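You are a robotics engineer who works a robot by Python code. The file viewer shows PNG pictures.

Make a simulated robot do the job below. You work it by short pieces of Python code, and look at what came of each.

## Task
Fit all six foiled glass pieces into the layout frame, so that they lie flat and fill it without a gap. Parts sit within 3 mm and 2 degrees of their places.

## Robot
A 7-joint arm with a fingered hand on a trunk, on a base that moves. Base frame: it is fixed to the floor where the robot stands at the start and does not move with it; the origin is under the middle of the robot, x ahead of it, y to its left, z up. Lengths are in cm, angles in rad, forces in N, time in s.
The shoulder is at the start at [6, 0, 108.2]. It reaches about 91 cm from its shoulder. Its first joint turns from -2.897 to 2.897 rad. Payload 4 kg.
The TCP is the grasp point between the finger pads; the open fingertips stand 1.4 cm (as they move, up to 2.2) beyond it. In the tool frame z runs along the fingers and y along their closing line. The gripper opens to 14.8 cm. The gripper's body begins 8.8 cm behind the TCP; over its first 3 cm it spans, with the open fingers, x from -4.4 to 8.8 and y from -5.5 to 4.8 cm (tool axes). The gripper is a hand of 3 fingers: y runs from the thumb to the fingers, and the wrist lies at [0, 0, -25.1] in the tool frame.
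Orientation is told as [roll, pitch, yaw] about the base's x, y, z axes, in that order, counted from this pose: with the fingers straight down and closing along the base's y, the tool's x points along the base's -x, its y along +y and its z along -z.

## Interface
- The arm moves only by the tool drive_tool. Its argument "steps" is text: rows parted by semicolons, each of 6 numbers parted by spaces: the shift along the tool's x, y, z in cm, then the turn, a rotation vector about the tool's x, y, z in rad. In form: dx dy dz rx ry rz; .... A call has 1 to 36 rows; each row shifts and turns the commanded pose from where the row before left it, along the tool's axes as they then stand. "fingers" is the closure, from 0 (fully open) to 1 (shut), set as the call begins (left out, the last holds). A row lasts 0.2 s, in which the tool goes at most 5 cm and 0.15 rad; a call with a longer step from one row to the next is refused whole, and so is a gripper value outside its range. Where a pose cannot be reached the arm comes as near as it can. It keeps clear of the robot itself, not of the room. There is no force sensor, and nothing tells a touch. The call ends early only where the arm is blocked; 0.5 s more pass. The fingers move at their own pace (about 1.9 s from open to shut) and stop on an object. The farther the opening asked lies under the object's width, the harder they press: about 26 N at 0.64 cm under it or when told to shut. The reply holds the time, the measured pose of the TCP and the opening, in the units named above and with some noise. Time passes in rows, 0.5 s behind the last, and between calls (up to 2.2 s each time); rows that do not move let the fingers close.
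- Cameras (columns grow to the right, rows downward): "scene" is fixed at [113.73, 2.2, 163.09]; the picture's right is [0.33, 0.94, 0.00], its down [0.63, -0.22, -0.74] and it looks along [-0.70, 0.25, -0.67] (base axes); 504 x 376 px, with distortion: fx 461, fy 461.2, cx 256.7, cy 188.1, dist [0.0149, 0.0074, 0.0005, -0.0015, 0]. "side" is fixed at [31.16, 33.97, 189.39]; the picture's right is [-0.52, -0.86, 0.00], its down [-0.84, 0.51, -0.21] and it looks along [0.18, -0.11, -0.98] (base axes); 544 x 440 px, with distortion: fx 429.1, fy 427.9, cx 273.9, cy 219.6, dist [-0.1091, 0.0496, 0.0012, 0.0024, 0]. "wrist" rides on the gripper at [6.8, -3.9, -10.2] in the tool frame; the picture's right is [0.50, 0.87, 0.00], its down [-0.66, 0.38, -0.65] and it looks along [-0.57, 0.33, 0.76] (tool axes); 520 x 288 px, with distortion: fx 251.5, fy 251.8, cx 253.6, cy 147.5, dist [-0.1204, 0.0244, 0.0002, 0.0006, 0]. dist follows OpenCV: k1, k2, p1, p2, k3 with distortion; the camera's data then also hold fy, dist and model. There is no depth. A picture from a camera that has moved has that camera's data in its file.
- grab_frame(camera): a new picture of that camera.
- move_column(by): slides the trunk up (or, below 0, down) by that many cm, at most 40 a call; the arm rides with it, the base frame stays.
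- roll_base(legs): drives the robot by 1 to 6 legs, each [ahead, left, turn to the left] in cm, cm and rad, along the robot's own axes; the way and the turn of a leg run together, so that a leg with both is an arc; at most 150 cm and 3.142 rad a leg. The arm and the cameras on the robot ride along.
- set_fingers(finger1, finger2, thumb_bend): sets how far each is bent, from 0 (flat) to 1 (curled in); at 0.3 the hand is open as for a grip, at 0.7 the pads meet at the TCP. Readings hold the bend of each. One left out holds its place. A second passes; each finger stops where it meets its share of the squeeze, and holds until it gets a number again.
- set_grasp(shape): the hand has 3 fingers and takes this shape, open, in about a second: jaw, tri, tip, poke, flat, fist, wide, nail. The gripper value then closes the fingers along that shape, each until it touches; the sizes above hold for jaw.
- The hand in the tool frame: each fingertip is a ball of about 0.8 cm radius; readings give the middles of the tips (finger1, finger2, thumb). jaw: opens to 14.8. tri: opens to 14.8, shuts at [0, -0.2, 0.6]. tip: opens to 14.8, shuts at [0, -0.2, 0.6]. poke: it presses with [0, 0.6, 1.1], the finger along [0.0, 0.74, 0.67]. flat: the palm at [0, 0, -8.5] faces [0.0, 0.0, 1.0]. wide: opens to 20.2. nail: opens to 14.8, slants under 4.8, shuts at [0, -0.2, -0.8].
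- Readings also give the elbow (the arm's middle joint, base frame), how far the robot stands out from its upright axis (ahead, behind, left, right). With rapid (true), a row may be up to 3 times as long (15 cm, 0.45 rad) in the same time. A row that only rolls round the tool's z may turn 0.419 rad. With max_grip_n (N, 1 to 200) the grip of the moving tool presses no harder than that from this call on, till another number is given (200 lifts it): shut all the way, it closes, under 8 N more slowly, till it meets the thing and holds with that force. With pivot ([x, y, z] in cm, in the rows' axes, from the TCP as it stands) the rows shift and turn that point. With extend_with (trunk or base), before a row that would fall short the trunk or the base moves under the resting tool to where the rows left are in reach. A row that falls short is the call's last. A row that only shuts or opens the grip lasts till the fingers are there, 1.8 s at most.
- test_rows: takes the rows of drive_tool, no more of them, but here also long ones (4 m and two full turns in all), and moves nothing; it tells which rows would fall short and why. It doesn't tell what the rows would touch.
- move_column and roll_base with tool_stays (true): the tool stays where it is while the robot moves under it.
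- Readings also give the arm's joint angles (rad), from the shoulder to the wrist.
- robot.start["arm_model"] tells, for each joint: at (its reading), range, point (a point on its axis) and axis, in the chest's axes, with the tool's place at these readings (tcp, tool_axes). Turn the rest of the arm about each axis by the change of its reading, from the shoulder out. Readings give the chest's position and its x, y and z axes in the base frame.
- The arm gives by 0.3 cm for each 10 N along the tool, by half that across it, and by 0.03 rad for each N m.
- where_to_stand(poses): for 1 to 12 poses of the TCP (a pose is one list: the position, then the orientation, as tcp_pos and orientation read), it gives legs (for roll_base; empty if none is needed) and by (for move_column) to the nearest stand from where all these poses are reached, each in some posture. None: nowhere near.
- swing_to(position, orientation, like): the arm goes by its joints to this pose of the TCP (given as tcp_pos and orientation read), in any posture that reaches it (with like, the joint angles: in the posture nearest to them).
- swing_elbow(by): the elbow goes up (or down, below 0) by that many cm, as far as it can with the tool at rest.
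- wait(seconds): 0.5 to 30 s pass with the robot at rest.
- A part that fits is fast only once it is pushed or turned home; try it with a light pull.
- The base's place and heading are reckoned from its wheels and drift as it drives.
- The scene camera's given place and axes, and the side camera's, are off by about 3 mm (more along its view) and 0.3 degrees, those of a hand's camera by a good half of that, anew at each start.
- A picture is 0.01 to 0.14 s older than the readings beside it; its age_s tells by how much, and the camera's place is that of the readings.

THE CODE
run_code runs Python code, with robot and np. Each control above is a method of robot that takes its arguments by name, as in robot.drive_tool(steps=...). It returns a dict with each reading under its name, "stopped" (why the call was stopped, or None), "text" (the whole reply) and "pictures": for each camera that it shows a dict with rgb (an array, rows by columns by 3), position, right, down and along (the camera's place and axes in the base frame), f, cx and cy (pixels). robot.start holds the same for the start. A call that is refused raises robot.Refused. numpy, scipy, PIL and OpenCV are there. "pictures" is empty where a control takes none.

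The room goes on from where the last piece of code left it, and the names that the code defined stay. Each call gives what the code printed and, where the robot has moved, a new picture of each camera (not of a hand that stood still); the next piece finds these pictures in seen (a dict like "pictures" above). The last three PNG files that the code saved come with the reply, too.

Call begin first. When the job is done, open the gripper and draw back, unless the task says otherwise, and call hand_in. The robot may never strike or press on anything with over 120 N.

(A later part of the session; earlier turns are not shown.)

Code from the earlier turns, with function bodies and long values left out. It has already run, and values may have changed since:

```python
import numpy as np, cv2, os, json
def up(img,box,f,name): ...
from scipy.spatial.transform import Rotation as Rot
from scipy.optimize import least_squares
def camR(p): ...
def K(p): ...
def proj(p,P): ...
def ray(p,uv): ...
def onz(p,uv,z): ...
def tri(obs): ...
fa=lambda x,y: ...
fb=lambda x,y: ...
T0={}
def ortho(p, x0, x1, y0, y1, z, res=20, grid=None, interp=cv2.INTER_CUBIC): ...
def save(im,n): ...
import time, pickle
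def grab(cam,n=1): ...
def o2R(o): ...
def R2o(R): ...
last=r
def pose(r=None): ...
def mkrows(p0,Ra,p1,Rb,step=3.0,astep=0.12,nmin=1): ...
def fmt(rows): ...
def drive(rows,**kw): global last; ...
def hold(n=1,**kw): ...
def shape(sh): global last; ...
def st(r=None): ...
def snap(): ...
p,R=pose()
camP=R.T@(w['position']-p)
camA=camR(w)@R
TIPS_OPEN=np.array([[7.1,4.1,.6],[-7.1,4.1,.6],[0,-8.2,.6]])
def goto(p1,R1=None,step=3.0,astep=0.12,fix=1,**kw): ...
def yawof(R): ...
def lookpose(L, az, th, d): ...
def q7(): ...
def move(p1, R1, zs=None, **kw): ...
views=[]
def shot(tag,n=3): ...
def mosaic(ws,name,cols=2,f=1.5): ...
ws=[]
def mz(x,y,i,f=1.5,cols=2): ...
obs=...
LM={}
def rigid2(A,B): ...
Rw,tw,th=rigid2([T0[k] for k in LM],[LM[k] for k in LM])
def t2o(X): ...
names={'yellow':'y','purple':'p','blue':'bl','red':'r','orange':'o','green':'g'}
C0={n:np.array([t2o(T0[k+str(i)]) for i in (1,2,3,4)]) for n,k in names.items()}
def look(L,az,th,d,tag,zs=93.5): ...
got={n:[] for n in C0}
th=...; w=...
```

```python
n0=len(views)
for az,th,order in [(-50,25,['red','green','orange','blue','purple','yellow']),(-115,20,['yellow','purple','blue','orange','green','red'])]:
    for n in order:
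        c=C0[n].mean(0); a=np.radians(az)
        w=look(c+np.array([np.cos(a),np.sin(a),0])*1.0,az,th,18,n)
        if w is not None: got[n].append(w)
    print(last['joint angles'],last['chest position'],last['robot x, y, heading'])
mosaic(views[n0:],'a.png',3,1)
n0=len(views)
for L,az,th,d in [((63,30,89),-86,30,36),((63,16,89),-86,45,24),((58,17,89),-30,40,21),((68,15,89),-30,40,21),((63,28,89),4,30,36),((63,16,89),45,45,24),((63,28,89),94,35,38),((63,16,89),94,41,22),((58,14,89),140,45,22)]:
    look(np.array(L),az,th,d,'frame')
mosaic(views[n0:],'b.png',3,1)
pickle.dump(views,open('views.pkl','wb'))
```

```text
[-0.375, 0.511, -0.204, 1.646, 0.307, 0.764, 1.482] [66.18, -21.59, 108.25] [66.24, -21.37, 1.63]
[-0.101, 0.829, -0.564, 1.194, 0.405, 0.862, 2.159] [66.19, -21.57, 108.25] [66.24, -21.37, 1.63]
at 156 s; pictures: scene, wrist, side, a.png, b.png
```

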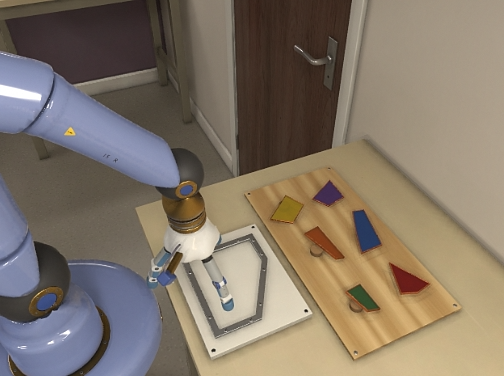

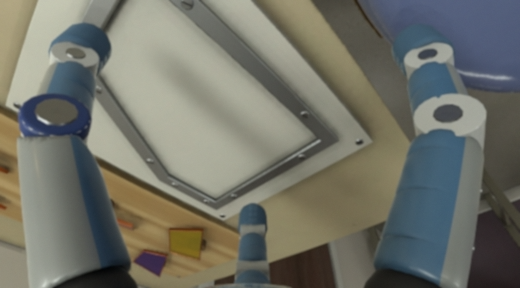

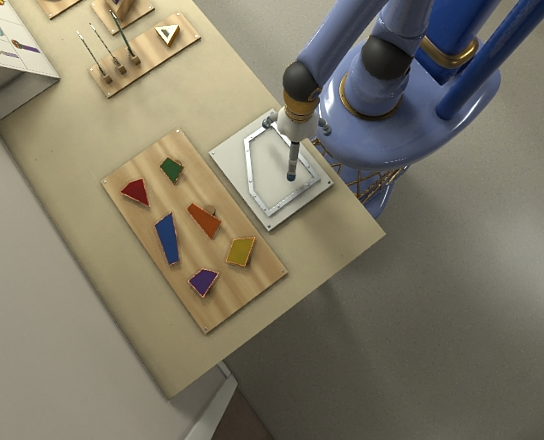

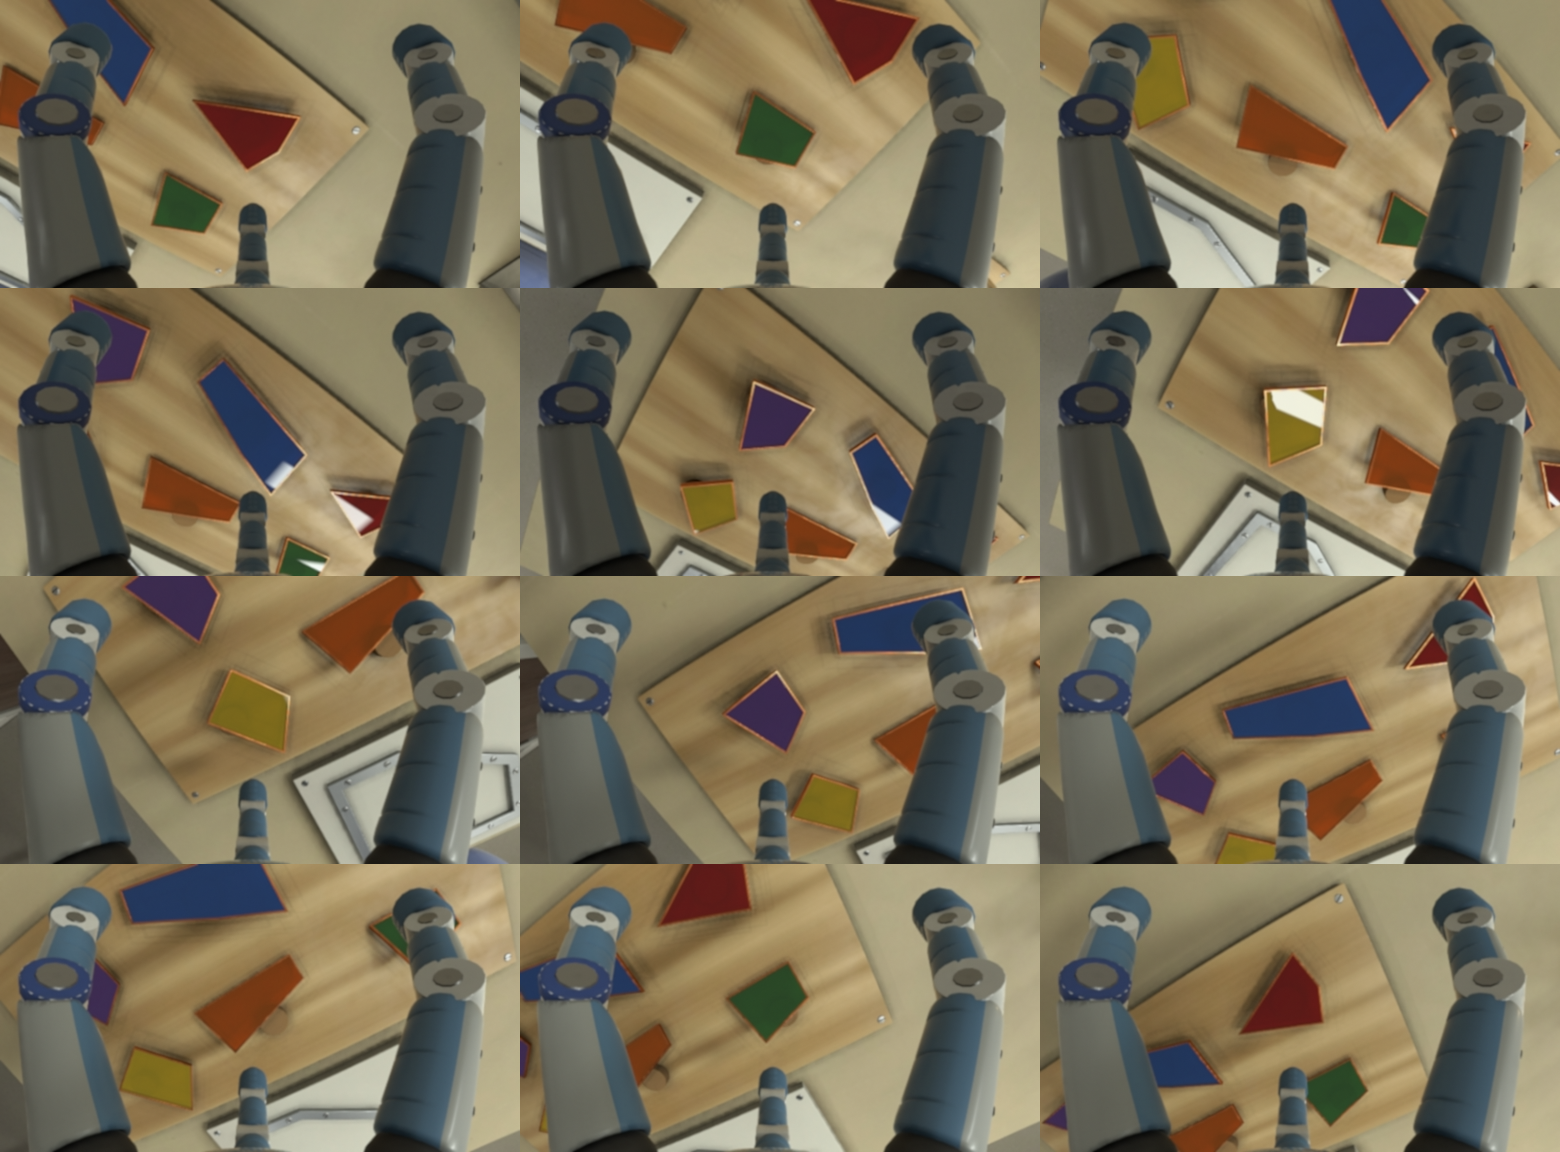

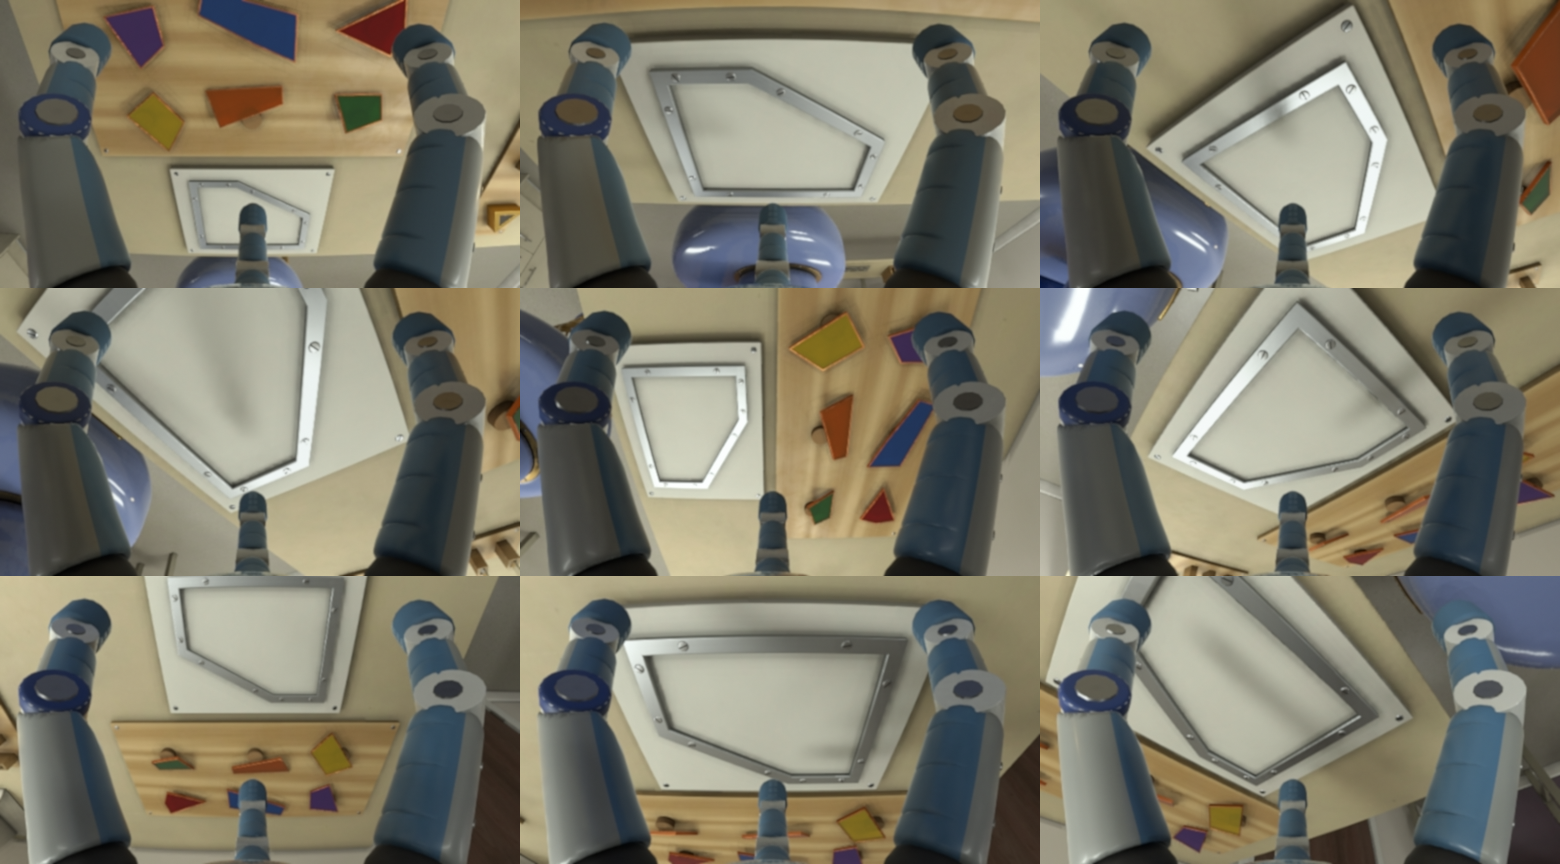

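```python
tiles=[]
for n,i in [('yellow',4),('purple',4),('blue',4),('red',4),('orange',4),('green',4),('yellow',1),('purple',2),('blue',1),('red',1),('orange',1),('green',1)]:
    w=got[n][i]; c=proj(w,C0[n].mean(0))[0].astype(int)
    im=cv2.getRectSubPix(w['rgb'],(170,130),(float(c[0]),float(c[1])))
    tiles.append(im)
mosaic(tiles[:6],'a.png',3,3);mosaic(tiles[6:],'b.png',3,3)
for n in C0:
    print(n,[tuple(w['rgb'][int(proj(w,C0[n].mean(0))[0][1]),int(proj(w,C0[n].mean(0))[0][0])].tolist()) for w in got[n]])
```

```text
yellow [(116, 100, 26), (121, 102, 27), (128, 108, 29), (132, 111, 28), (123, 105, 26)]
purple [(54, 39, 72), (56, 40, 74), (59, 41, 76), (58, 41, 77), (58, 42, 77)]
blue [(31, 51, 85), (31, 51, 85), (33, 53, 87), (33, 54, 88), (36, 56, 93)]
red [(94, 28, 24), (93, 27, 23), (89, 26, 23), (91, 27, 23), (91, 26, 22)]
orange [(110, 53, 19), (116, 59, 26), (115, 55, 19), (119, 57, 21), (118, 56, 20)]
green [(42, 70, 39), (48, 72, 45), (42, 70, 38), (41, 68, 38), (41, 68, 38)]
at 156 s; pictures: a.png, b.png
```

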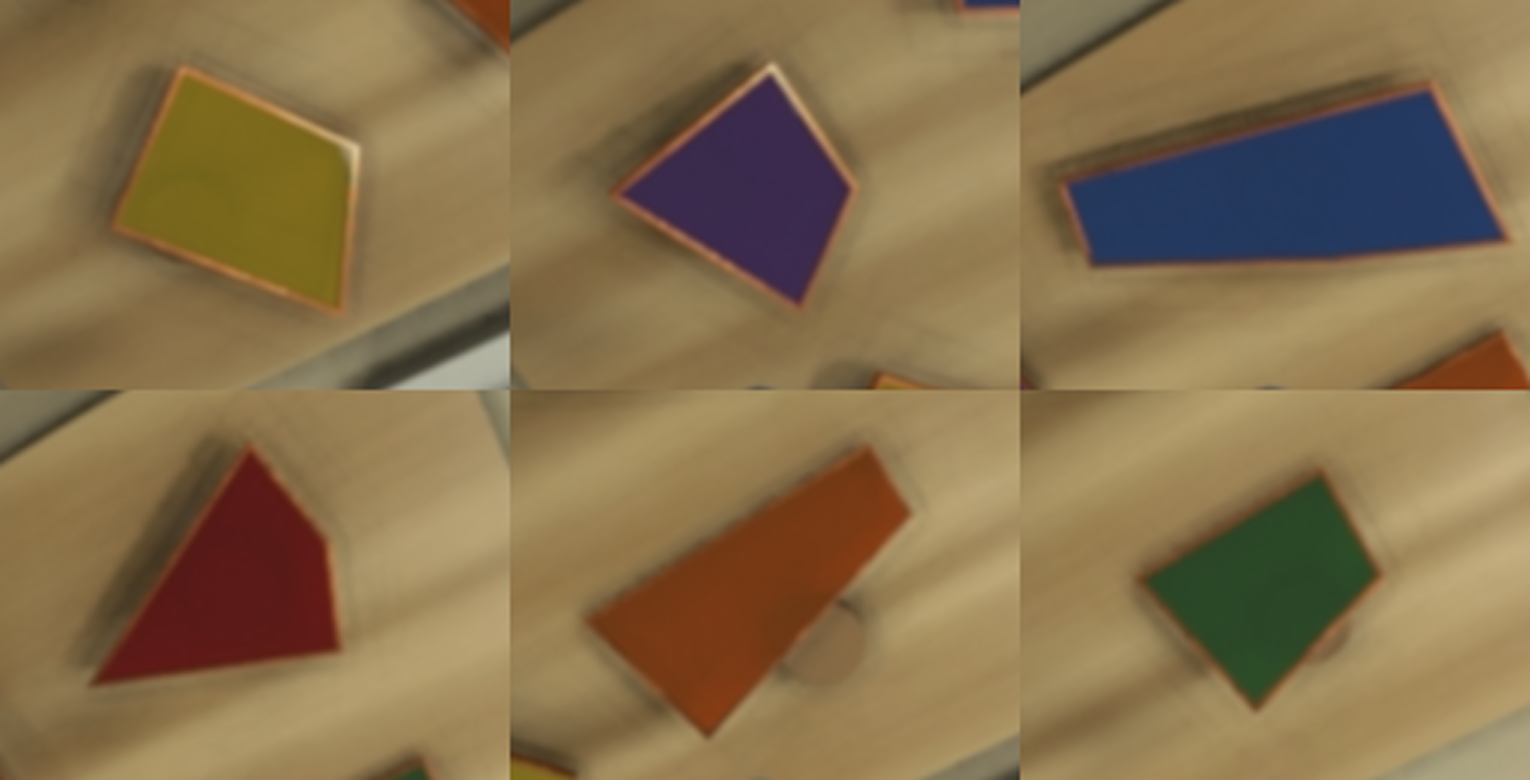

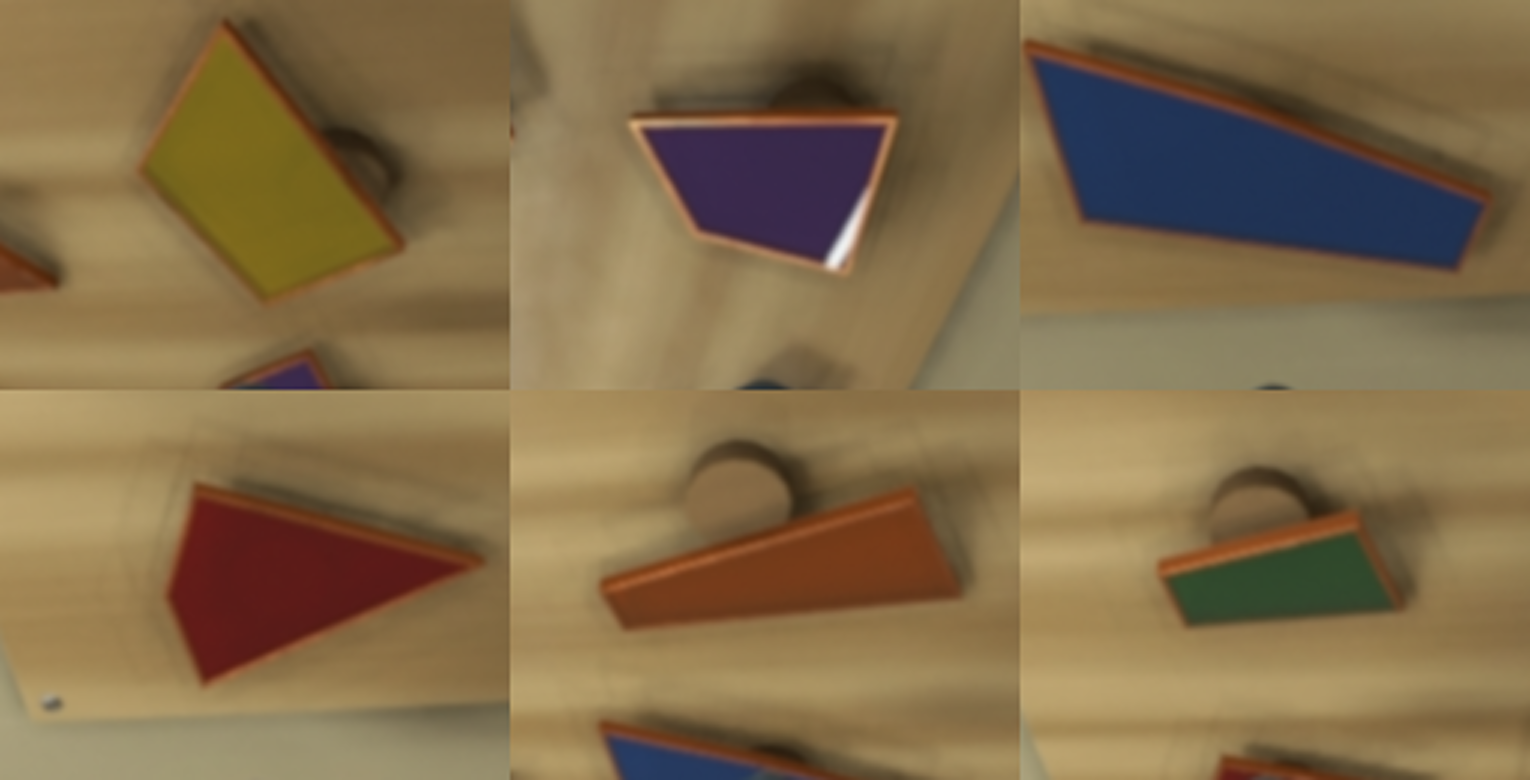

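```python
from scipy.ndimage import map_coordinates, gaussian_filter1d
from scipy.sparse import lil_matrix
# finger mask of the open hand
stack=np.array([v['rgb'] for v in views]).astype(float)
M=np.zeros((288,520),np.uint8)
for poly in [[(14,288),(14,110),(44,85),(46,35),(65,18),(100,18),(117,40),(104,85),(99,140),(122,200),(146,288)],
             [(228,288),(232,205),(252,197),(272,205),(278,288)],
             [(358,288),(380,200),(405,130),(402,85),(387,40),(402,18),(440,18),(460,45),(464,85),(492,105),(490,200),(478,288)]]:
    cv2.fillPoly(M,[np.array(poly)],1)
OPENMASK=M.copy()
GL={'yellow':(122,103,27),'purple':(57,41,75),'blue':(33,53,87),'red':(91,27,23),'orange':(116,56,21),'green':(42,70,39)}
def corr(w,he,d=None):
    q=dict(w); Rc=camR(w)
    x=np.array(he)+(0 if d is None else d)
    Rn=Rot.from_rotvec(x[3:6]).as_matrix().T@Rc
    q['position']=w['position']+Rc.T@x[:3]; q['right'],q['down'],q['along']=Rn
    return q
def profiles(w,A,B,inside,rng=6,mask=None,trim=0.35,sp=2.0):
    # colour profiles across the projected segment AB, from the inside to the outside
    Lg=np.linalg.norm(B-A); ab=proj(w,[A,B]); 
    Q=(np.array([A,B])-w['position'])@camR(w).T
    if (Q[:,2]<3).any() or Lg<2*trim+.2: return None
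    n=int(min(80,np.linalg.norm(ab[1]-ab[0])/sp))
    if n<4: return None
    ts=np.linspace(trim/Lg,1-trim/Lg,n); P=A+ts[:,None]*(B-A)
    Q=(P-w['position'])@camR(w).T; okr=np.hypot(Q[:,0],Q[:,1])/Q[:,2]<1.35
    u=proj(w,P); tg=proj(w,P+(B-A)/Lg*.02)-u; tg/=np.linalg.norm(tg,axis=1)[:,None]
    nr=np.c_[-tg[:,1],tg[:,0]]; ins=proj(w,P+inside*0.05)-u
    nr*=-np.sign((nr*ins).sum(1))[:,None]
    ss=np.arange(-rng,rng+.01,.25); G=u[:,None,:]+ss[None,:,None]*nr[:,None,:]
    H,Wd=w['rgb'].shape[:2]
    ok=okr&(G[...,0].min(1)>1)&(G[...,0].max(1)<Wd-2)&(G[...,1].min(1)>1)&(G[...,1].max(1)<H-2)
    if mask is not None:
        ok&=mask[np.clip(G[...,1].round().astype(int),0,H-1),np.clip(G[...,0].round().astype(int),0,Wd-1)].max(1)==0
    if ok.sum()<4: return None
    G=G[ok]; C=cv2.remap(w['rgb'].astype(np.float32),G[...,0].astype(np.float32),G[...,1].astype(np.float32),cv2.INTER_CUBIC)
    return u[ok],nr[ok],ss,C
def normpts(w,uv):
    return cv2.undistortPointsIter(np.array(uv,float).reshape(-1,1,2),K(w),np.array(w['dist'],float),None,None,(3,50,1e-9)).reshape(-1,2)
def linefit(w,pts,tol=0.5):
    q=normpts(w,pts); keep=np.ones(len(q),bool); f=w['f']
    best=None
    rs=np.random.RandomState(0)
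    for _ in range(25):
        i,j=rs.choice(len(q),2,replace=False); t=q[j]-q[i]; t/=np.linalg.norm(t)+1e-12
        k=np.abs((q-q[i])@np.array([-t[1],t[0]]))*f<tol
        if best is None or k.sum()>best.sum(): best=k
    keep=best
    if keep.sum()<max(4,0.55*len(q)): return None
    c=q[keep].mean(0); t=np.linalg.svd(q[keep]-c)[2][0]; a=(q[keep]-c)@t; sd=a.std()
    return np.array([c-t*sd,c+t*sd]),keep.sum()
def glassfrac(C,n):
    G=np.array(GL[n],float)
    if n=='yellow':
        # copper and wood both have more blue and a higher red-to-green ratio
        f=lambda c:(c[...,2]-0.26*c[...,1])+0.6*(c[...,0]-1.18*c[...,1])
        return f(C)/17.
    if n=='orange':
        f=lambda c:(c[...,2]-0.18*c[...,0])+(c[...,1]-0.483*c[...,0])
        return f(C)/24.
    F=np.array([145,90,55.]); d=F-G
    return ((C-G)@d)/(d@d)*2.2
def glass_edge(w,n,A,B,inside,rng,mask):
    pr=profiles(w,A,B,inside,rng,mask)
    if pr is None: return None
    u,nr,ss,C=pr; fr=glassfrac(C,n); dist=np.linalg.norm(C-np.array(GL[n]),axis=2)
    pts=[]
    for i in range(len(u)):
        f=fr[i]; cr=np.where((f[:-1]<1)&(f[1:]>=1))[0]
        cr=[k for k in cr if dist[i,max(0,k-10)]<25]
        if not len(cr): continue
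        k=min(cr,key=lambda k:abs(ss[k])); s_=ss[k]+.25*(1-f[k])/(f[k+1]-f[k]); pts.append(u[i]+s_*nr[i])
    if len(pts)<4: return None
    return linefit(w,pts)
def grad_edge(w,A,B,inside,rng,mask,sign=-1,mn=6):
    pr=profiles(w,A,B,inside,rng,mask,trim=0.7,sp=3)
    if pr is None: return None
    u,nr,ss,C=pr; g=gaussian_filter1d(C[...,2]*.6+C[...,1]*.4,2,axis=1,order=1)*4*sign
    pts=[]
    for i in range(len(u)):
        k=np.argmax(g[i])
        if k<1 or k>=len(ss)-1 or g[i,k]<mn: continue
        a,b,c=g[i,k-1:k+2]; pts.append(u[i]+(ss[k]+.25*.5*(a-c)/(a-2*b+c))*nr[i])
    if len(pts)<5: return None
    return linefit(w,pts)
def ccw(P):
    P=np.array(P); a=np.sum(P[:,0]*np.roll(P[:,1],-1)-P[:,1]*np.roll(P[:,0],-1)); return P if a>0 else P[::-1]
def inward(P,i):
    A,B=P[i],P[(i+1)%len(P)]; t=(B-A)/np.linalg.norm(B-A); v=P.mean(0)-A; v-=t*(v@t); return v/np.linalg.norm(v)
PC={}
for n in C0:
    P=ccw(C0[n].copy()); c=P.mean(0)
    ab=np.linalg.lstsq(np.c_[P[:,:2]-c[:2],np.ones(4)],P[:,2],rcond=None)[0]
    xy=c[:2]+(P[:,:2]-c[:2])*0.95
    PC[n]={'xy':xy,'pl':ab,'c':c[:2]}
def P3(m): return np.c_[m['xy'],(m['xy']-m['c'])@m['pl'][:2]+m['pl'][2]]
print({n:P3(PC[n]).round(1).tolist() for n in PC})
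xy=PC['blue']['xy']; print(xy)
save(np.vstack([ortho(views[i],48,80,2,30,89,22,2) for i in (0,2)]),'a.png')
def overlay(w,polys,f=3,box=None,col=(0,255,0)):
    im=cv2.resize(w['rgb'],None,fx=f,fy=f,interpolation=cv2.INTER_CUBIC)
    for P in polys:
        P=np.array(P); D=np.vstack([np.linspace(P[i],P[(i+1)%len(P)],8,endpoint=False) for i in range(len(P))])
        Q=(D-w['position'])@camR(w).T
        if (Q[:,2]<1).any() or (np.hypot(Q[:,0],Q[:,1])/Q[:,2]>1.9).any(): continue
        u=(proj(w,D)+.5)*f-.5
        cv2.polylines(im,[np.round(u*16).astype(np.int32)],True,col,1,cv2.LINE_AA,4)
    if box: im=im[box[1]*f:box[3]*f,box[0]*f:box[2]*f]
    return im
mosaic([overlay(got[n][i],[P3(PC[k]) for k in PC],1) for n in PC for i in (0,4)],'b.png',3,1)
```

```text
{'yellow': [[50.8, 29.1, 89.3], [53.3, 33.3, 89.0], [49.7, 37.5, 89.8], [46.3, 34.6, 90.4]], 'purple': [[48.4, 40.7, 89.3], [51.4, 43.2, 88.8], [50.6, 47.5, 89.5], [45.6, 46.5, 90.6]], 'blue': [[66.7, 42.6, 89.8], [66.2, 47.5, 89.7], [56.4, 49.3, 89.8], [56.0, 46.9, 89.8]], 'red': [[78.2, 44.2, 89.7], [79.1, 47.0, 89.8], [78.3, 50.2, 89.9], [71.3, 46.4, 89.6]], 'orange': [[66.0, 36.9, 89.5], [65.7, 39.0, 88.8], [56.4, 37.8, 88.9], [58.4, 33.7, 90.3]], 'green': [[79.2, 36.1, 90.2], [78.9, 39.0, 88.8], [73.0, 38.4, 88.9], [74.7, 34.2, 90.9]]}
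[[66.71274982 42.55256808]
 [66.19498303 47.46705582]
 [56.4094018  49.27440775]
 [55.99597732 46.94830454]]
at 156 s; pictures: a.png, b.png
```

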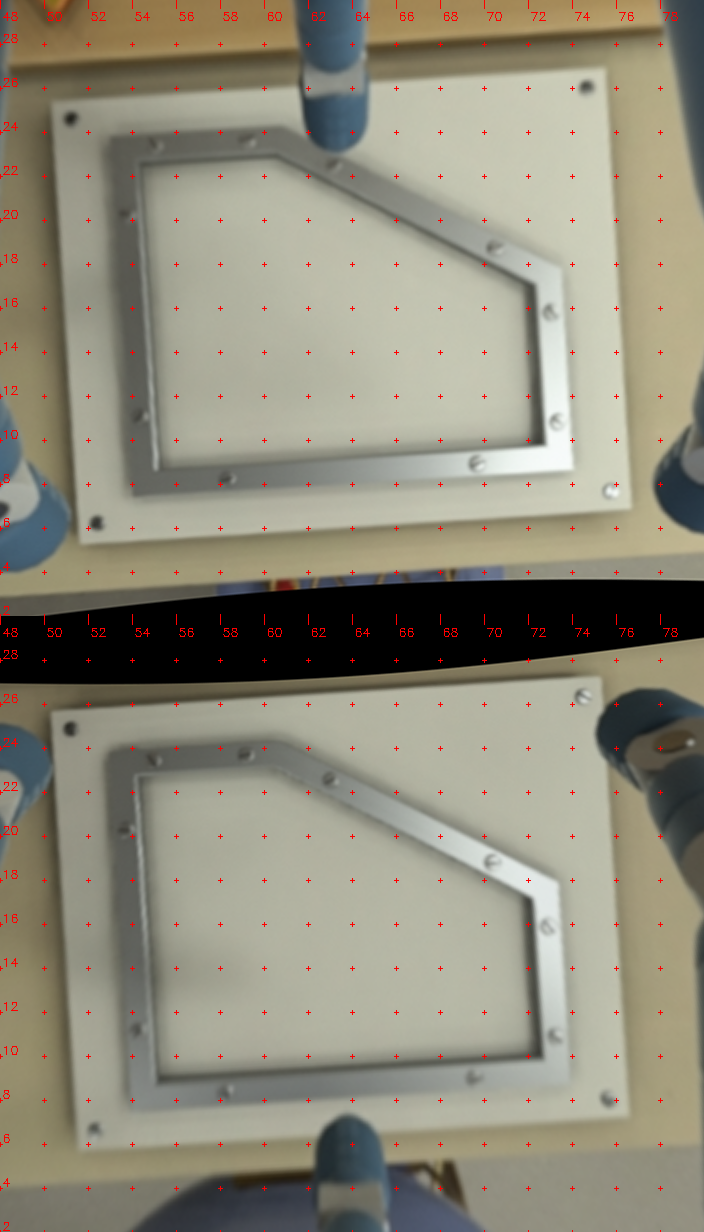

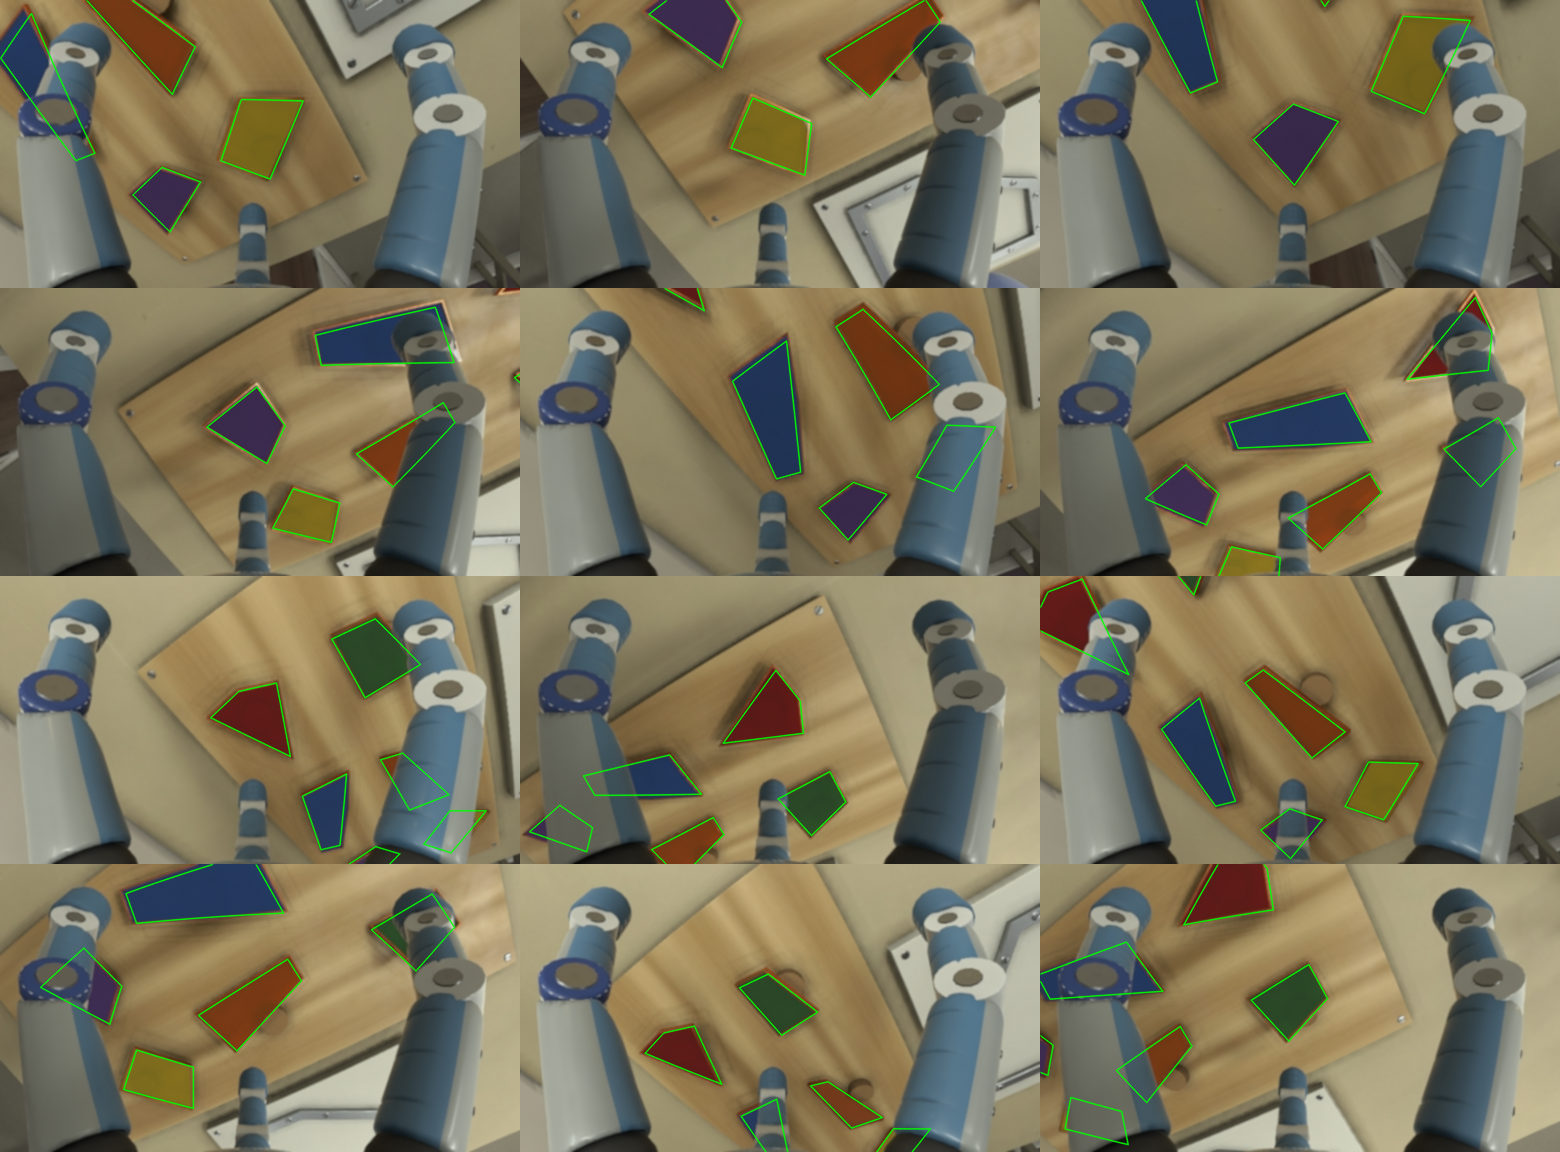

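```python
xy=PC['blue']['xy']
if len(xy)==4: PC['blue']['xy']=np.vstack([xy,xy[3]+0.58*(xy[0]-xy[3])+np.array([-.05,-.12])])
GEO={'wb':np.array([[51.6,5.5],[76.65,7.05],[75.45,27.05],[50.35,25.5]]),'wbz':88.9,
     'fr':np.array([[55.15,8.85],[72.55,9.9],[72.1,17.1],[60.4,22.85],[54.35,22.5]]),'frh':0.4}
HE=np.zeros(6); DV=np.zeros((len(views),6))
def collect(rng):
    ob=[]
    for vi,w0 in enumerate(views):
        w=corr(w0,HE,DV[vi])
        for n in PC:
            P=P3(PC[n]); nrm=np.r_[-PC[n]['pl'][:2],1]; nrm/=np.linalg.norm(nrm)
            v=w['position']-P.mean(0); dist=np.linalg.norm(v)
            if v@nrm/dist<0.45 or dist>42: continue
            for i in range(len(P)):
                r=glass_edge(w,n,P[i],P[(i+1)%len(P)],inward(P,i),rng,OPENMASK)
                if r: ob.append((vi,n,i,r[0],r[1]))
        P=np.c_[GEO['wb'],np.full(4,GEO['wbz'])]
        for i in range(4):
            r=grad_edge(w,P[i],P[(i+1)%4],inward(P,i),min(rng,5),OPENMASK)
            if r and r[1]>8: ob.append((vi,'wb',i,r[0],r[1]))
        for i in range(5):
            P=np.c_[GEO['fr'],np.full(5,GEO['wbz'])]; iw=inward(P,i)
            s_=(w['position']-P[i])@iw
            if abs(s_)<0.5: continue
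            top=s_<0
            if top: P[:,2]+=GEO['frh']
            r=grad_edge(w,P[i],P[(i+1)%5],iw,min(rng,4),OPENMASK)
            if r and r[1]>8: ob.append((vi,'frt' if top else 'frb',i,r[0],r[1]))
    return ob
def pack():
    x=[HE]
    for n in PC: x+= [PC[n]['xy'].ravel(),PC[n]['pl']]
    x+=[GEO['wb'].ravel(),[GEO['wbz']],GEO['fr'].ravel(),[GEO['frh']],DV.ravel()]
    return np.concatenate(x)
def unpack(x):
    global HE,DV
    HE=x[:6].copy();k=6
    for n in PC:
        m=PC[n]['xy'].size; PC[n]['xy']=x[k:k+m].reshape(-1,2).copy();k+=m; PC[n]['pl']=x[k:k+3].copy();k+=3
    GEO['wb']=x[k:k+8].reshape(4,2).copy();k+=8;GEO['wbz']=x[k];k+=1
    GEO['fr']=x[k:k+10].reshape(5,2).copy();k+=10;GEO['frh']=x[k];k+=1
    DV=x[k:].reshape(-1,6).copy(); return k
VR=np.array([camR(w) for w in views]); VP=np.array([w['position'] for w in views])
def solve(ob):
    vi=np.array([o[0] for o in ob]); q=np.array([o[3] for o in ob]); q=np.concatenate([q,np.ones((len(q),2,1))],2)
    wt=np.array([(0.5 if o[1] in('orange','frt','frb') else 1)*min(1,np.sqrt(o[4]/12)) for o in ob])/0.25
    keys=list(PC)+['wb','frt','frb']
    def polys():
        d={n:P3(PC[n]) for n in PC}; d['wb']=np.c_[GEO['wb'],np.full(4,GEO['wbz'])]
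        d['frb']=np.c_[GEO['fr'],np.full(5,GEO['wbz'])]; d['frt']=d['frb']+[0,0,GEO['frh']]; return d
    d=polys(); off={};k=0
    for n in keys: off[n]=k;k+=len(d[n])
    ia=np.array([off[o[1]]+o[2] for o in ob]); ib=np.array([off[o[1]]+(o[2]+1)%len(d[o[1]]) for o in ob])
    def res(x,raw=False):
        unpack(x); d=polys(); A=np.vstack([d[n] for n in keys]); X=HE+DV
        Rn=np.einsum('vji,vjk->vik',Rot.from_rotvec(X[:,3:]).as_matrix(),VR); Pn=VP+np.einsum('vji,vj->vi',VR,X[:,:3])
        a=np.einsum('oij,oj->oi',Rn[vi],A[ia]-Pn[vi]); b=np.einsum('oij,oj->oi',Rn[vi],A[ib]-Pn[vi])
        l=np.cross(a,b); l/=np.hypot(l[:,0],l[:,1])[:,None]
        e=np.einsum('oi,oji->oj',l,q)*251.5
        if raw: return e
        e=(e*wt[:,None]).ravel(); e=np.sign(e)*np.sqrt(2*1.5**2*np.log1p((e/1.5)**2)/2+1e-18)
        return np.r_[e,HE[:3]/.2,HE[3:]/.004,(DV/[.04,.04,.04,.0012,.0012,.0012]).ravel()]
    r=least_squares(res,pack(),x_scale='jac',max_nfev=25); e=res(r.x,True)
    print('n',len(ob),'med',{n:round(float(np.median(np.abs(e[[o[1]==n for o in ob]]))),2) for n in keys})
    return r,e
t=time.time()
for rng in (8,5,3):
    ob=collect(rng); r_,e=solve(ob); print(HE.round(4),GEO['wbz'],GEO['frh'],DV.std(0).round(4),time.time()-t)
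for n in PC: print(n,P3(PC[n]).round(2).tolist(),'tilt',np.degrees(np.arctan(np.hypot(*PC[n]['pl'][:2]))).round(1))
print(GEO)
```

```text
n 590 med {'yellow': 0.2, 'purple': 0.31, 'blue': 0.23, 'red': 0.17, 'orange': 0.51, 'green': 0.24, 'wb': 0.08, 'frt': 0.29, 'frb': 0.32}
[ 0.111   0.3377  0.0216  0.0027 -0.0013 -0.0014] 89.20585123748039 0.43167620991926386 [0.0424 0.0309 0.0422 0.0008 0.0009 0.0008] 17.029714822769165
n 599 med {'yellow': 0.19, 'purple': 0.29, 'blue': 0.21, 'red': 0.17, 'orange': 0.5, 'green': 0.26, 'wb': 0.08, 'frt': 0.25, 'frb': 0.31}
[ 0.1061  0.331   0.03    0.0025 -0.0011 -0.0012] 89.19674265573227 0.4309967687057742 [0.0447 0.0316 0.042  0.0009 0.0008 0.0009] 36.05606818199158
n 613 med {'yellow': 0.22, 'purple': 0.3, 'blue': 0.21, 'red': 0.18, 'orange': 0.52, 'green': 0.23, 'wb': 0.08, 'frt': 0.21, 'frb': 0.33}
[ 0.1074  0.3463  0.0166  0.0028 -0.0011 -0.0013] 89.20868228458679 0.43748225483063274 [0.0446 0.0316 0.0435 0.0009 0.0008 0.0009] 50.207470178604126
yellow [[50.74, 29.18, 89.73], [52.96, 33.33, 89.26], [49.74, 37.37, 90.21], [46.46, 34.65, 90.99]] tilt 14.7
purple [[48.37, 40.73, 89.73], [51.18, 43.25, 89.22], [50.56, 47.38, 89.95], [45.61, 46.36, 91.29]] tilt 18.0
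blue [[66.74, 42.46, 90.29], [66.32, 47.39, 90.21], [56.29, 49.22, 90.26], [55.84, 46.76, 90.31], [61.86, 44.19, 90.3]] tilt 1.1
red [[78.02, 44.23, 90.25], [78.93, 47.21, 90.21], [78.18, 50.24, 90.21], [71.28, 46.13, 90.4]] tilt 1.4
orange [[66.1, 36.97, 89.76], [65.8, 39.02, 89.1], [56.24, 37.85, 89.17], [58.19, 33.55, 90.6]] tilt 17.7
green [[79.16, 36.11, 90.65], [78.89, 38.95, 89.31], [72.93, 38.4, 89.38], [74.7, 34.31, 91.36]] tilt 25.2
{'wb': array([[51.64585405,  5.47757112],
       [76.6168315 ,  7.06491917],
       [75.35157901, 27.04966726],
       [50.35602055, 25.45246352]]), 'wbz': np.float64(89.20868228458679), 'fr': array([[54.98700609,  8.89686915],
       [72.17707051, 10.02134972],
       [71.72969642, 17.15113036],
       [60.57143966, 22.87277465],
       [54.66018709, 22.51833559]]), 'frh': np.float64(0.43748225483063274)}
at 156 s; pictures: none, as the robot has not moved
```

```python
def plane_frame(m):
    P=P3(m); nz=np.r_[-m['pl'][:2],1]; nz/=np.linalg.norm(nz)
    ax=np.cross([0,0,1],nz); s_=np.linalg.norm(ax)
    Rp=Rot.from_rotvec(ax/s_*np.arcsin(s_)).as_matrix() if s_>1e-9 else np.eye(3)
    q=(P-P.mean(0))@Rp; c=centroid(q[:,:2]); o=P.mean(0)+Rp@np.r_[c,0]
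    return o,Rp,q[:,:2]-c
def area(P): return .5*np.sum(P[:,0]*np.roll(P[:,1],-1)-P[:,1]*np.roll(P[:,0],-1))
def centroid(P):
    Q=np.roll(P,-1,0); cr=P[:,0]*Q[:,1]-P[:,1]*Q[:,0]; return ((P+Q)*cr[:,None]).sum(0)/(3*cr.sum())
def offset(P,d):
    T=np.roll(P,-1,0)-P; T/=np.linalg.norm(T,axis=1)[:,None]; N=np.c_[T[:,1],-T[:,0]]; Np=np.roll(N,1,0)
    return P+d*(N+Np)/(1+(N*Np).sum(1))[:,None]
def describe(P):
    T=np.roll(P,-1,0)-P; L=np.linalg.norm(T,axis=1); a=np.arctan2(T[:,1],T[:,0]); ang=180-np.degrees((a-np.roll(a,1))%(2*np.pi))
    return ' '.join('v%d<%.1f> %.2f'%(i,ang[i],L[i]) for i in range(len(P)))+'  area %.1f'%area(P)
SH={}
for n in PC:
    o,Rp,q=plane_frame(PC[n]); SH[n]=q; print(n,describe(offset(q,0.15)))
print('frame',describe(GEO['fr']))
for d in (0,.1,.15,.2,.25): print(d,sum(area(offset(SH[n],d)) for n in SH))
```

```text
yellow v0<67.9> 5.05 v1<111.5> 5.52 v2<90.7> 4.63 v3<89.8> 7.43  area 30.2
purple v0<76.8> 4.08 v1<120.9> 4.48 v2<89.5> 5.59 v3<72.8> 6.85  area 26.1
blue v0<65.6> 5.30 v1<105.2> 10.45 v2<90.0> 2.77 v3<102.8> 6.67 v4<176.3> 5.42  area 44.3
red v0<91.2> 3.31 v1<149.1> 3.37 v2<73.2> 8.58 v3<46.6> 7.50  area 26.3
orange v0<106.2> 2.44 v1<90.9> 9.98 v2<73.5> 5.29 v3<89.4> 8.92  area 35.7
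green v0<108.5> 3.41 v1<89.8> 6.34 v2<73.8> 5.23 v3<87.9> 5.13  area 24.2
frame v0<87.6> 17.23 v1<90.2> 7.14 v2<120.7> 12.54 v3<149.4> 5.92 v4<92.1> 13.63  area 195.8
0 165.8106251625198
0.1 179.67190838086955
0.15 186.79454670895717
0.2 194.04518284965326
0.25 201.4238168029579
at 156 s; pictures: none, as the robot has not moved
```

```python
CV=[corr(views[i],HE,DV[i]) for i in range(len(views))]
# silhouettes: where the colour turns from copper to wood
rowsA=[]
for w in CV:
    for n in PC:
        o,Rp,q=plane_frame(PC[n]); P=P3(PC[n]); nz=Rp[:,2]
        v=w['position']-o
        if np.linalg.norm(v)>21 or v@nz/np.linalg.norm(v)<0.45: continue
        for i in range(len(P)):
            iw=inward(P,i); A,B=P[i],P[(i+1)%len(P)]
            pr=profiles(w,A,B,iw,12,OPENMASK,trim=.6)
            if pr is None or len(pr[0])<10: continue
            u,nr,ss,C=pr; Cm=np.median(C,0)
            if Cm.max()>200: continue
            k=np.median(Cm[-8:,1]/Cm[-8:,0]); f=k*Cm[:,0]-Cm[:,1]   # 0 on wood, also in shadow
            j0=np.argmax(np.where((ss>0.5)&(ss<7),f,-99)); pk=f[j0]
            if pk<14 or not 0.76<k<0.9: continue
            j=j0+np.argmax(f[j0:]<pk/2); s_=ss[j-1]+.25*(f[j-1]-pk/2)/(f[j-1]-f[j])
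            m=len(u)//2; X=A+(B-A)*.5; u0=proj(w,X)[0]; n0=nr[m]
            a=(proj(w,X-iw*.1)[0]-u0)@n0/.1; b=(proj(w,X-nz*.1)[0]-u0)@n0/.1
            rowsA.append((n,i,a,max(b,0),s_))
for n in list(PC)+['all']:
    rr=np.array([r[2:] for r in rowsA if r[0]==n or (n=='all' and r[0] in('blue','green','purple','red'))])
    x=least_squares(lambda x:rr[:,:2]@x-rr[:,2],[.15,.4],loss='soft_l1',f_scale=.3)
    x3=least_squares(lambda x:rr[:,:2]@x[:2]+x[2]-rr[:,2],[.15,.4,0],loss='soft_l1',f_scale=.3)
    print(n,len(rr),x.x.round(3),np.median(np.abs(x.fun)).round(2),x3.x.round(3))
save(np.vstack([ortho(CV[i],38,88,25,56,88.7,24,2) for i in (34,38)]),'a.png')
ims=[]
for i in (0,1,2,3,35,41): ims.append(ortho(CV[i],52,64,7,25,89.21,40,1))
save(np.vstack([np.hstack(ims[:3]),np.hstack(ims[3:])]),'b.png')
```

```text
yellow 18 [0.282 0.274] 0.24 [0.124 0.249 2.049]
purple 18 [0.268 0.189] 0.44 [0.045 0.224 2.473]
blue 25 [0.249 0.173] 0.31 [0.025 0.206 2.892]
red 26 [0.187 0.265] 0.33 [0.065 0.291 1.475]
orange 26 [0.157 0.035] 0.32 [0.009 0.018 1.886]
green 15 [0.237 0.239] 0.44 [0.006 0.205 2.989]
all 84 [0.226 0.254] 0.48 [0.066 0.249 2.002]
at 156 s; pictures: a.png, b.png
```

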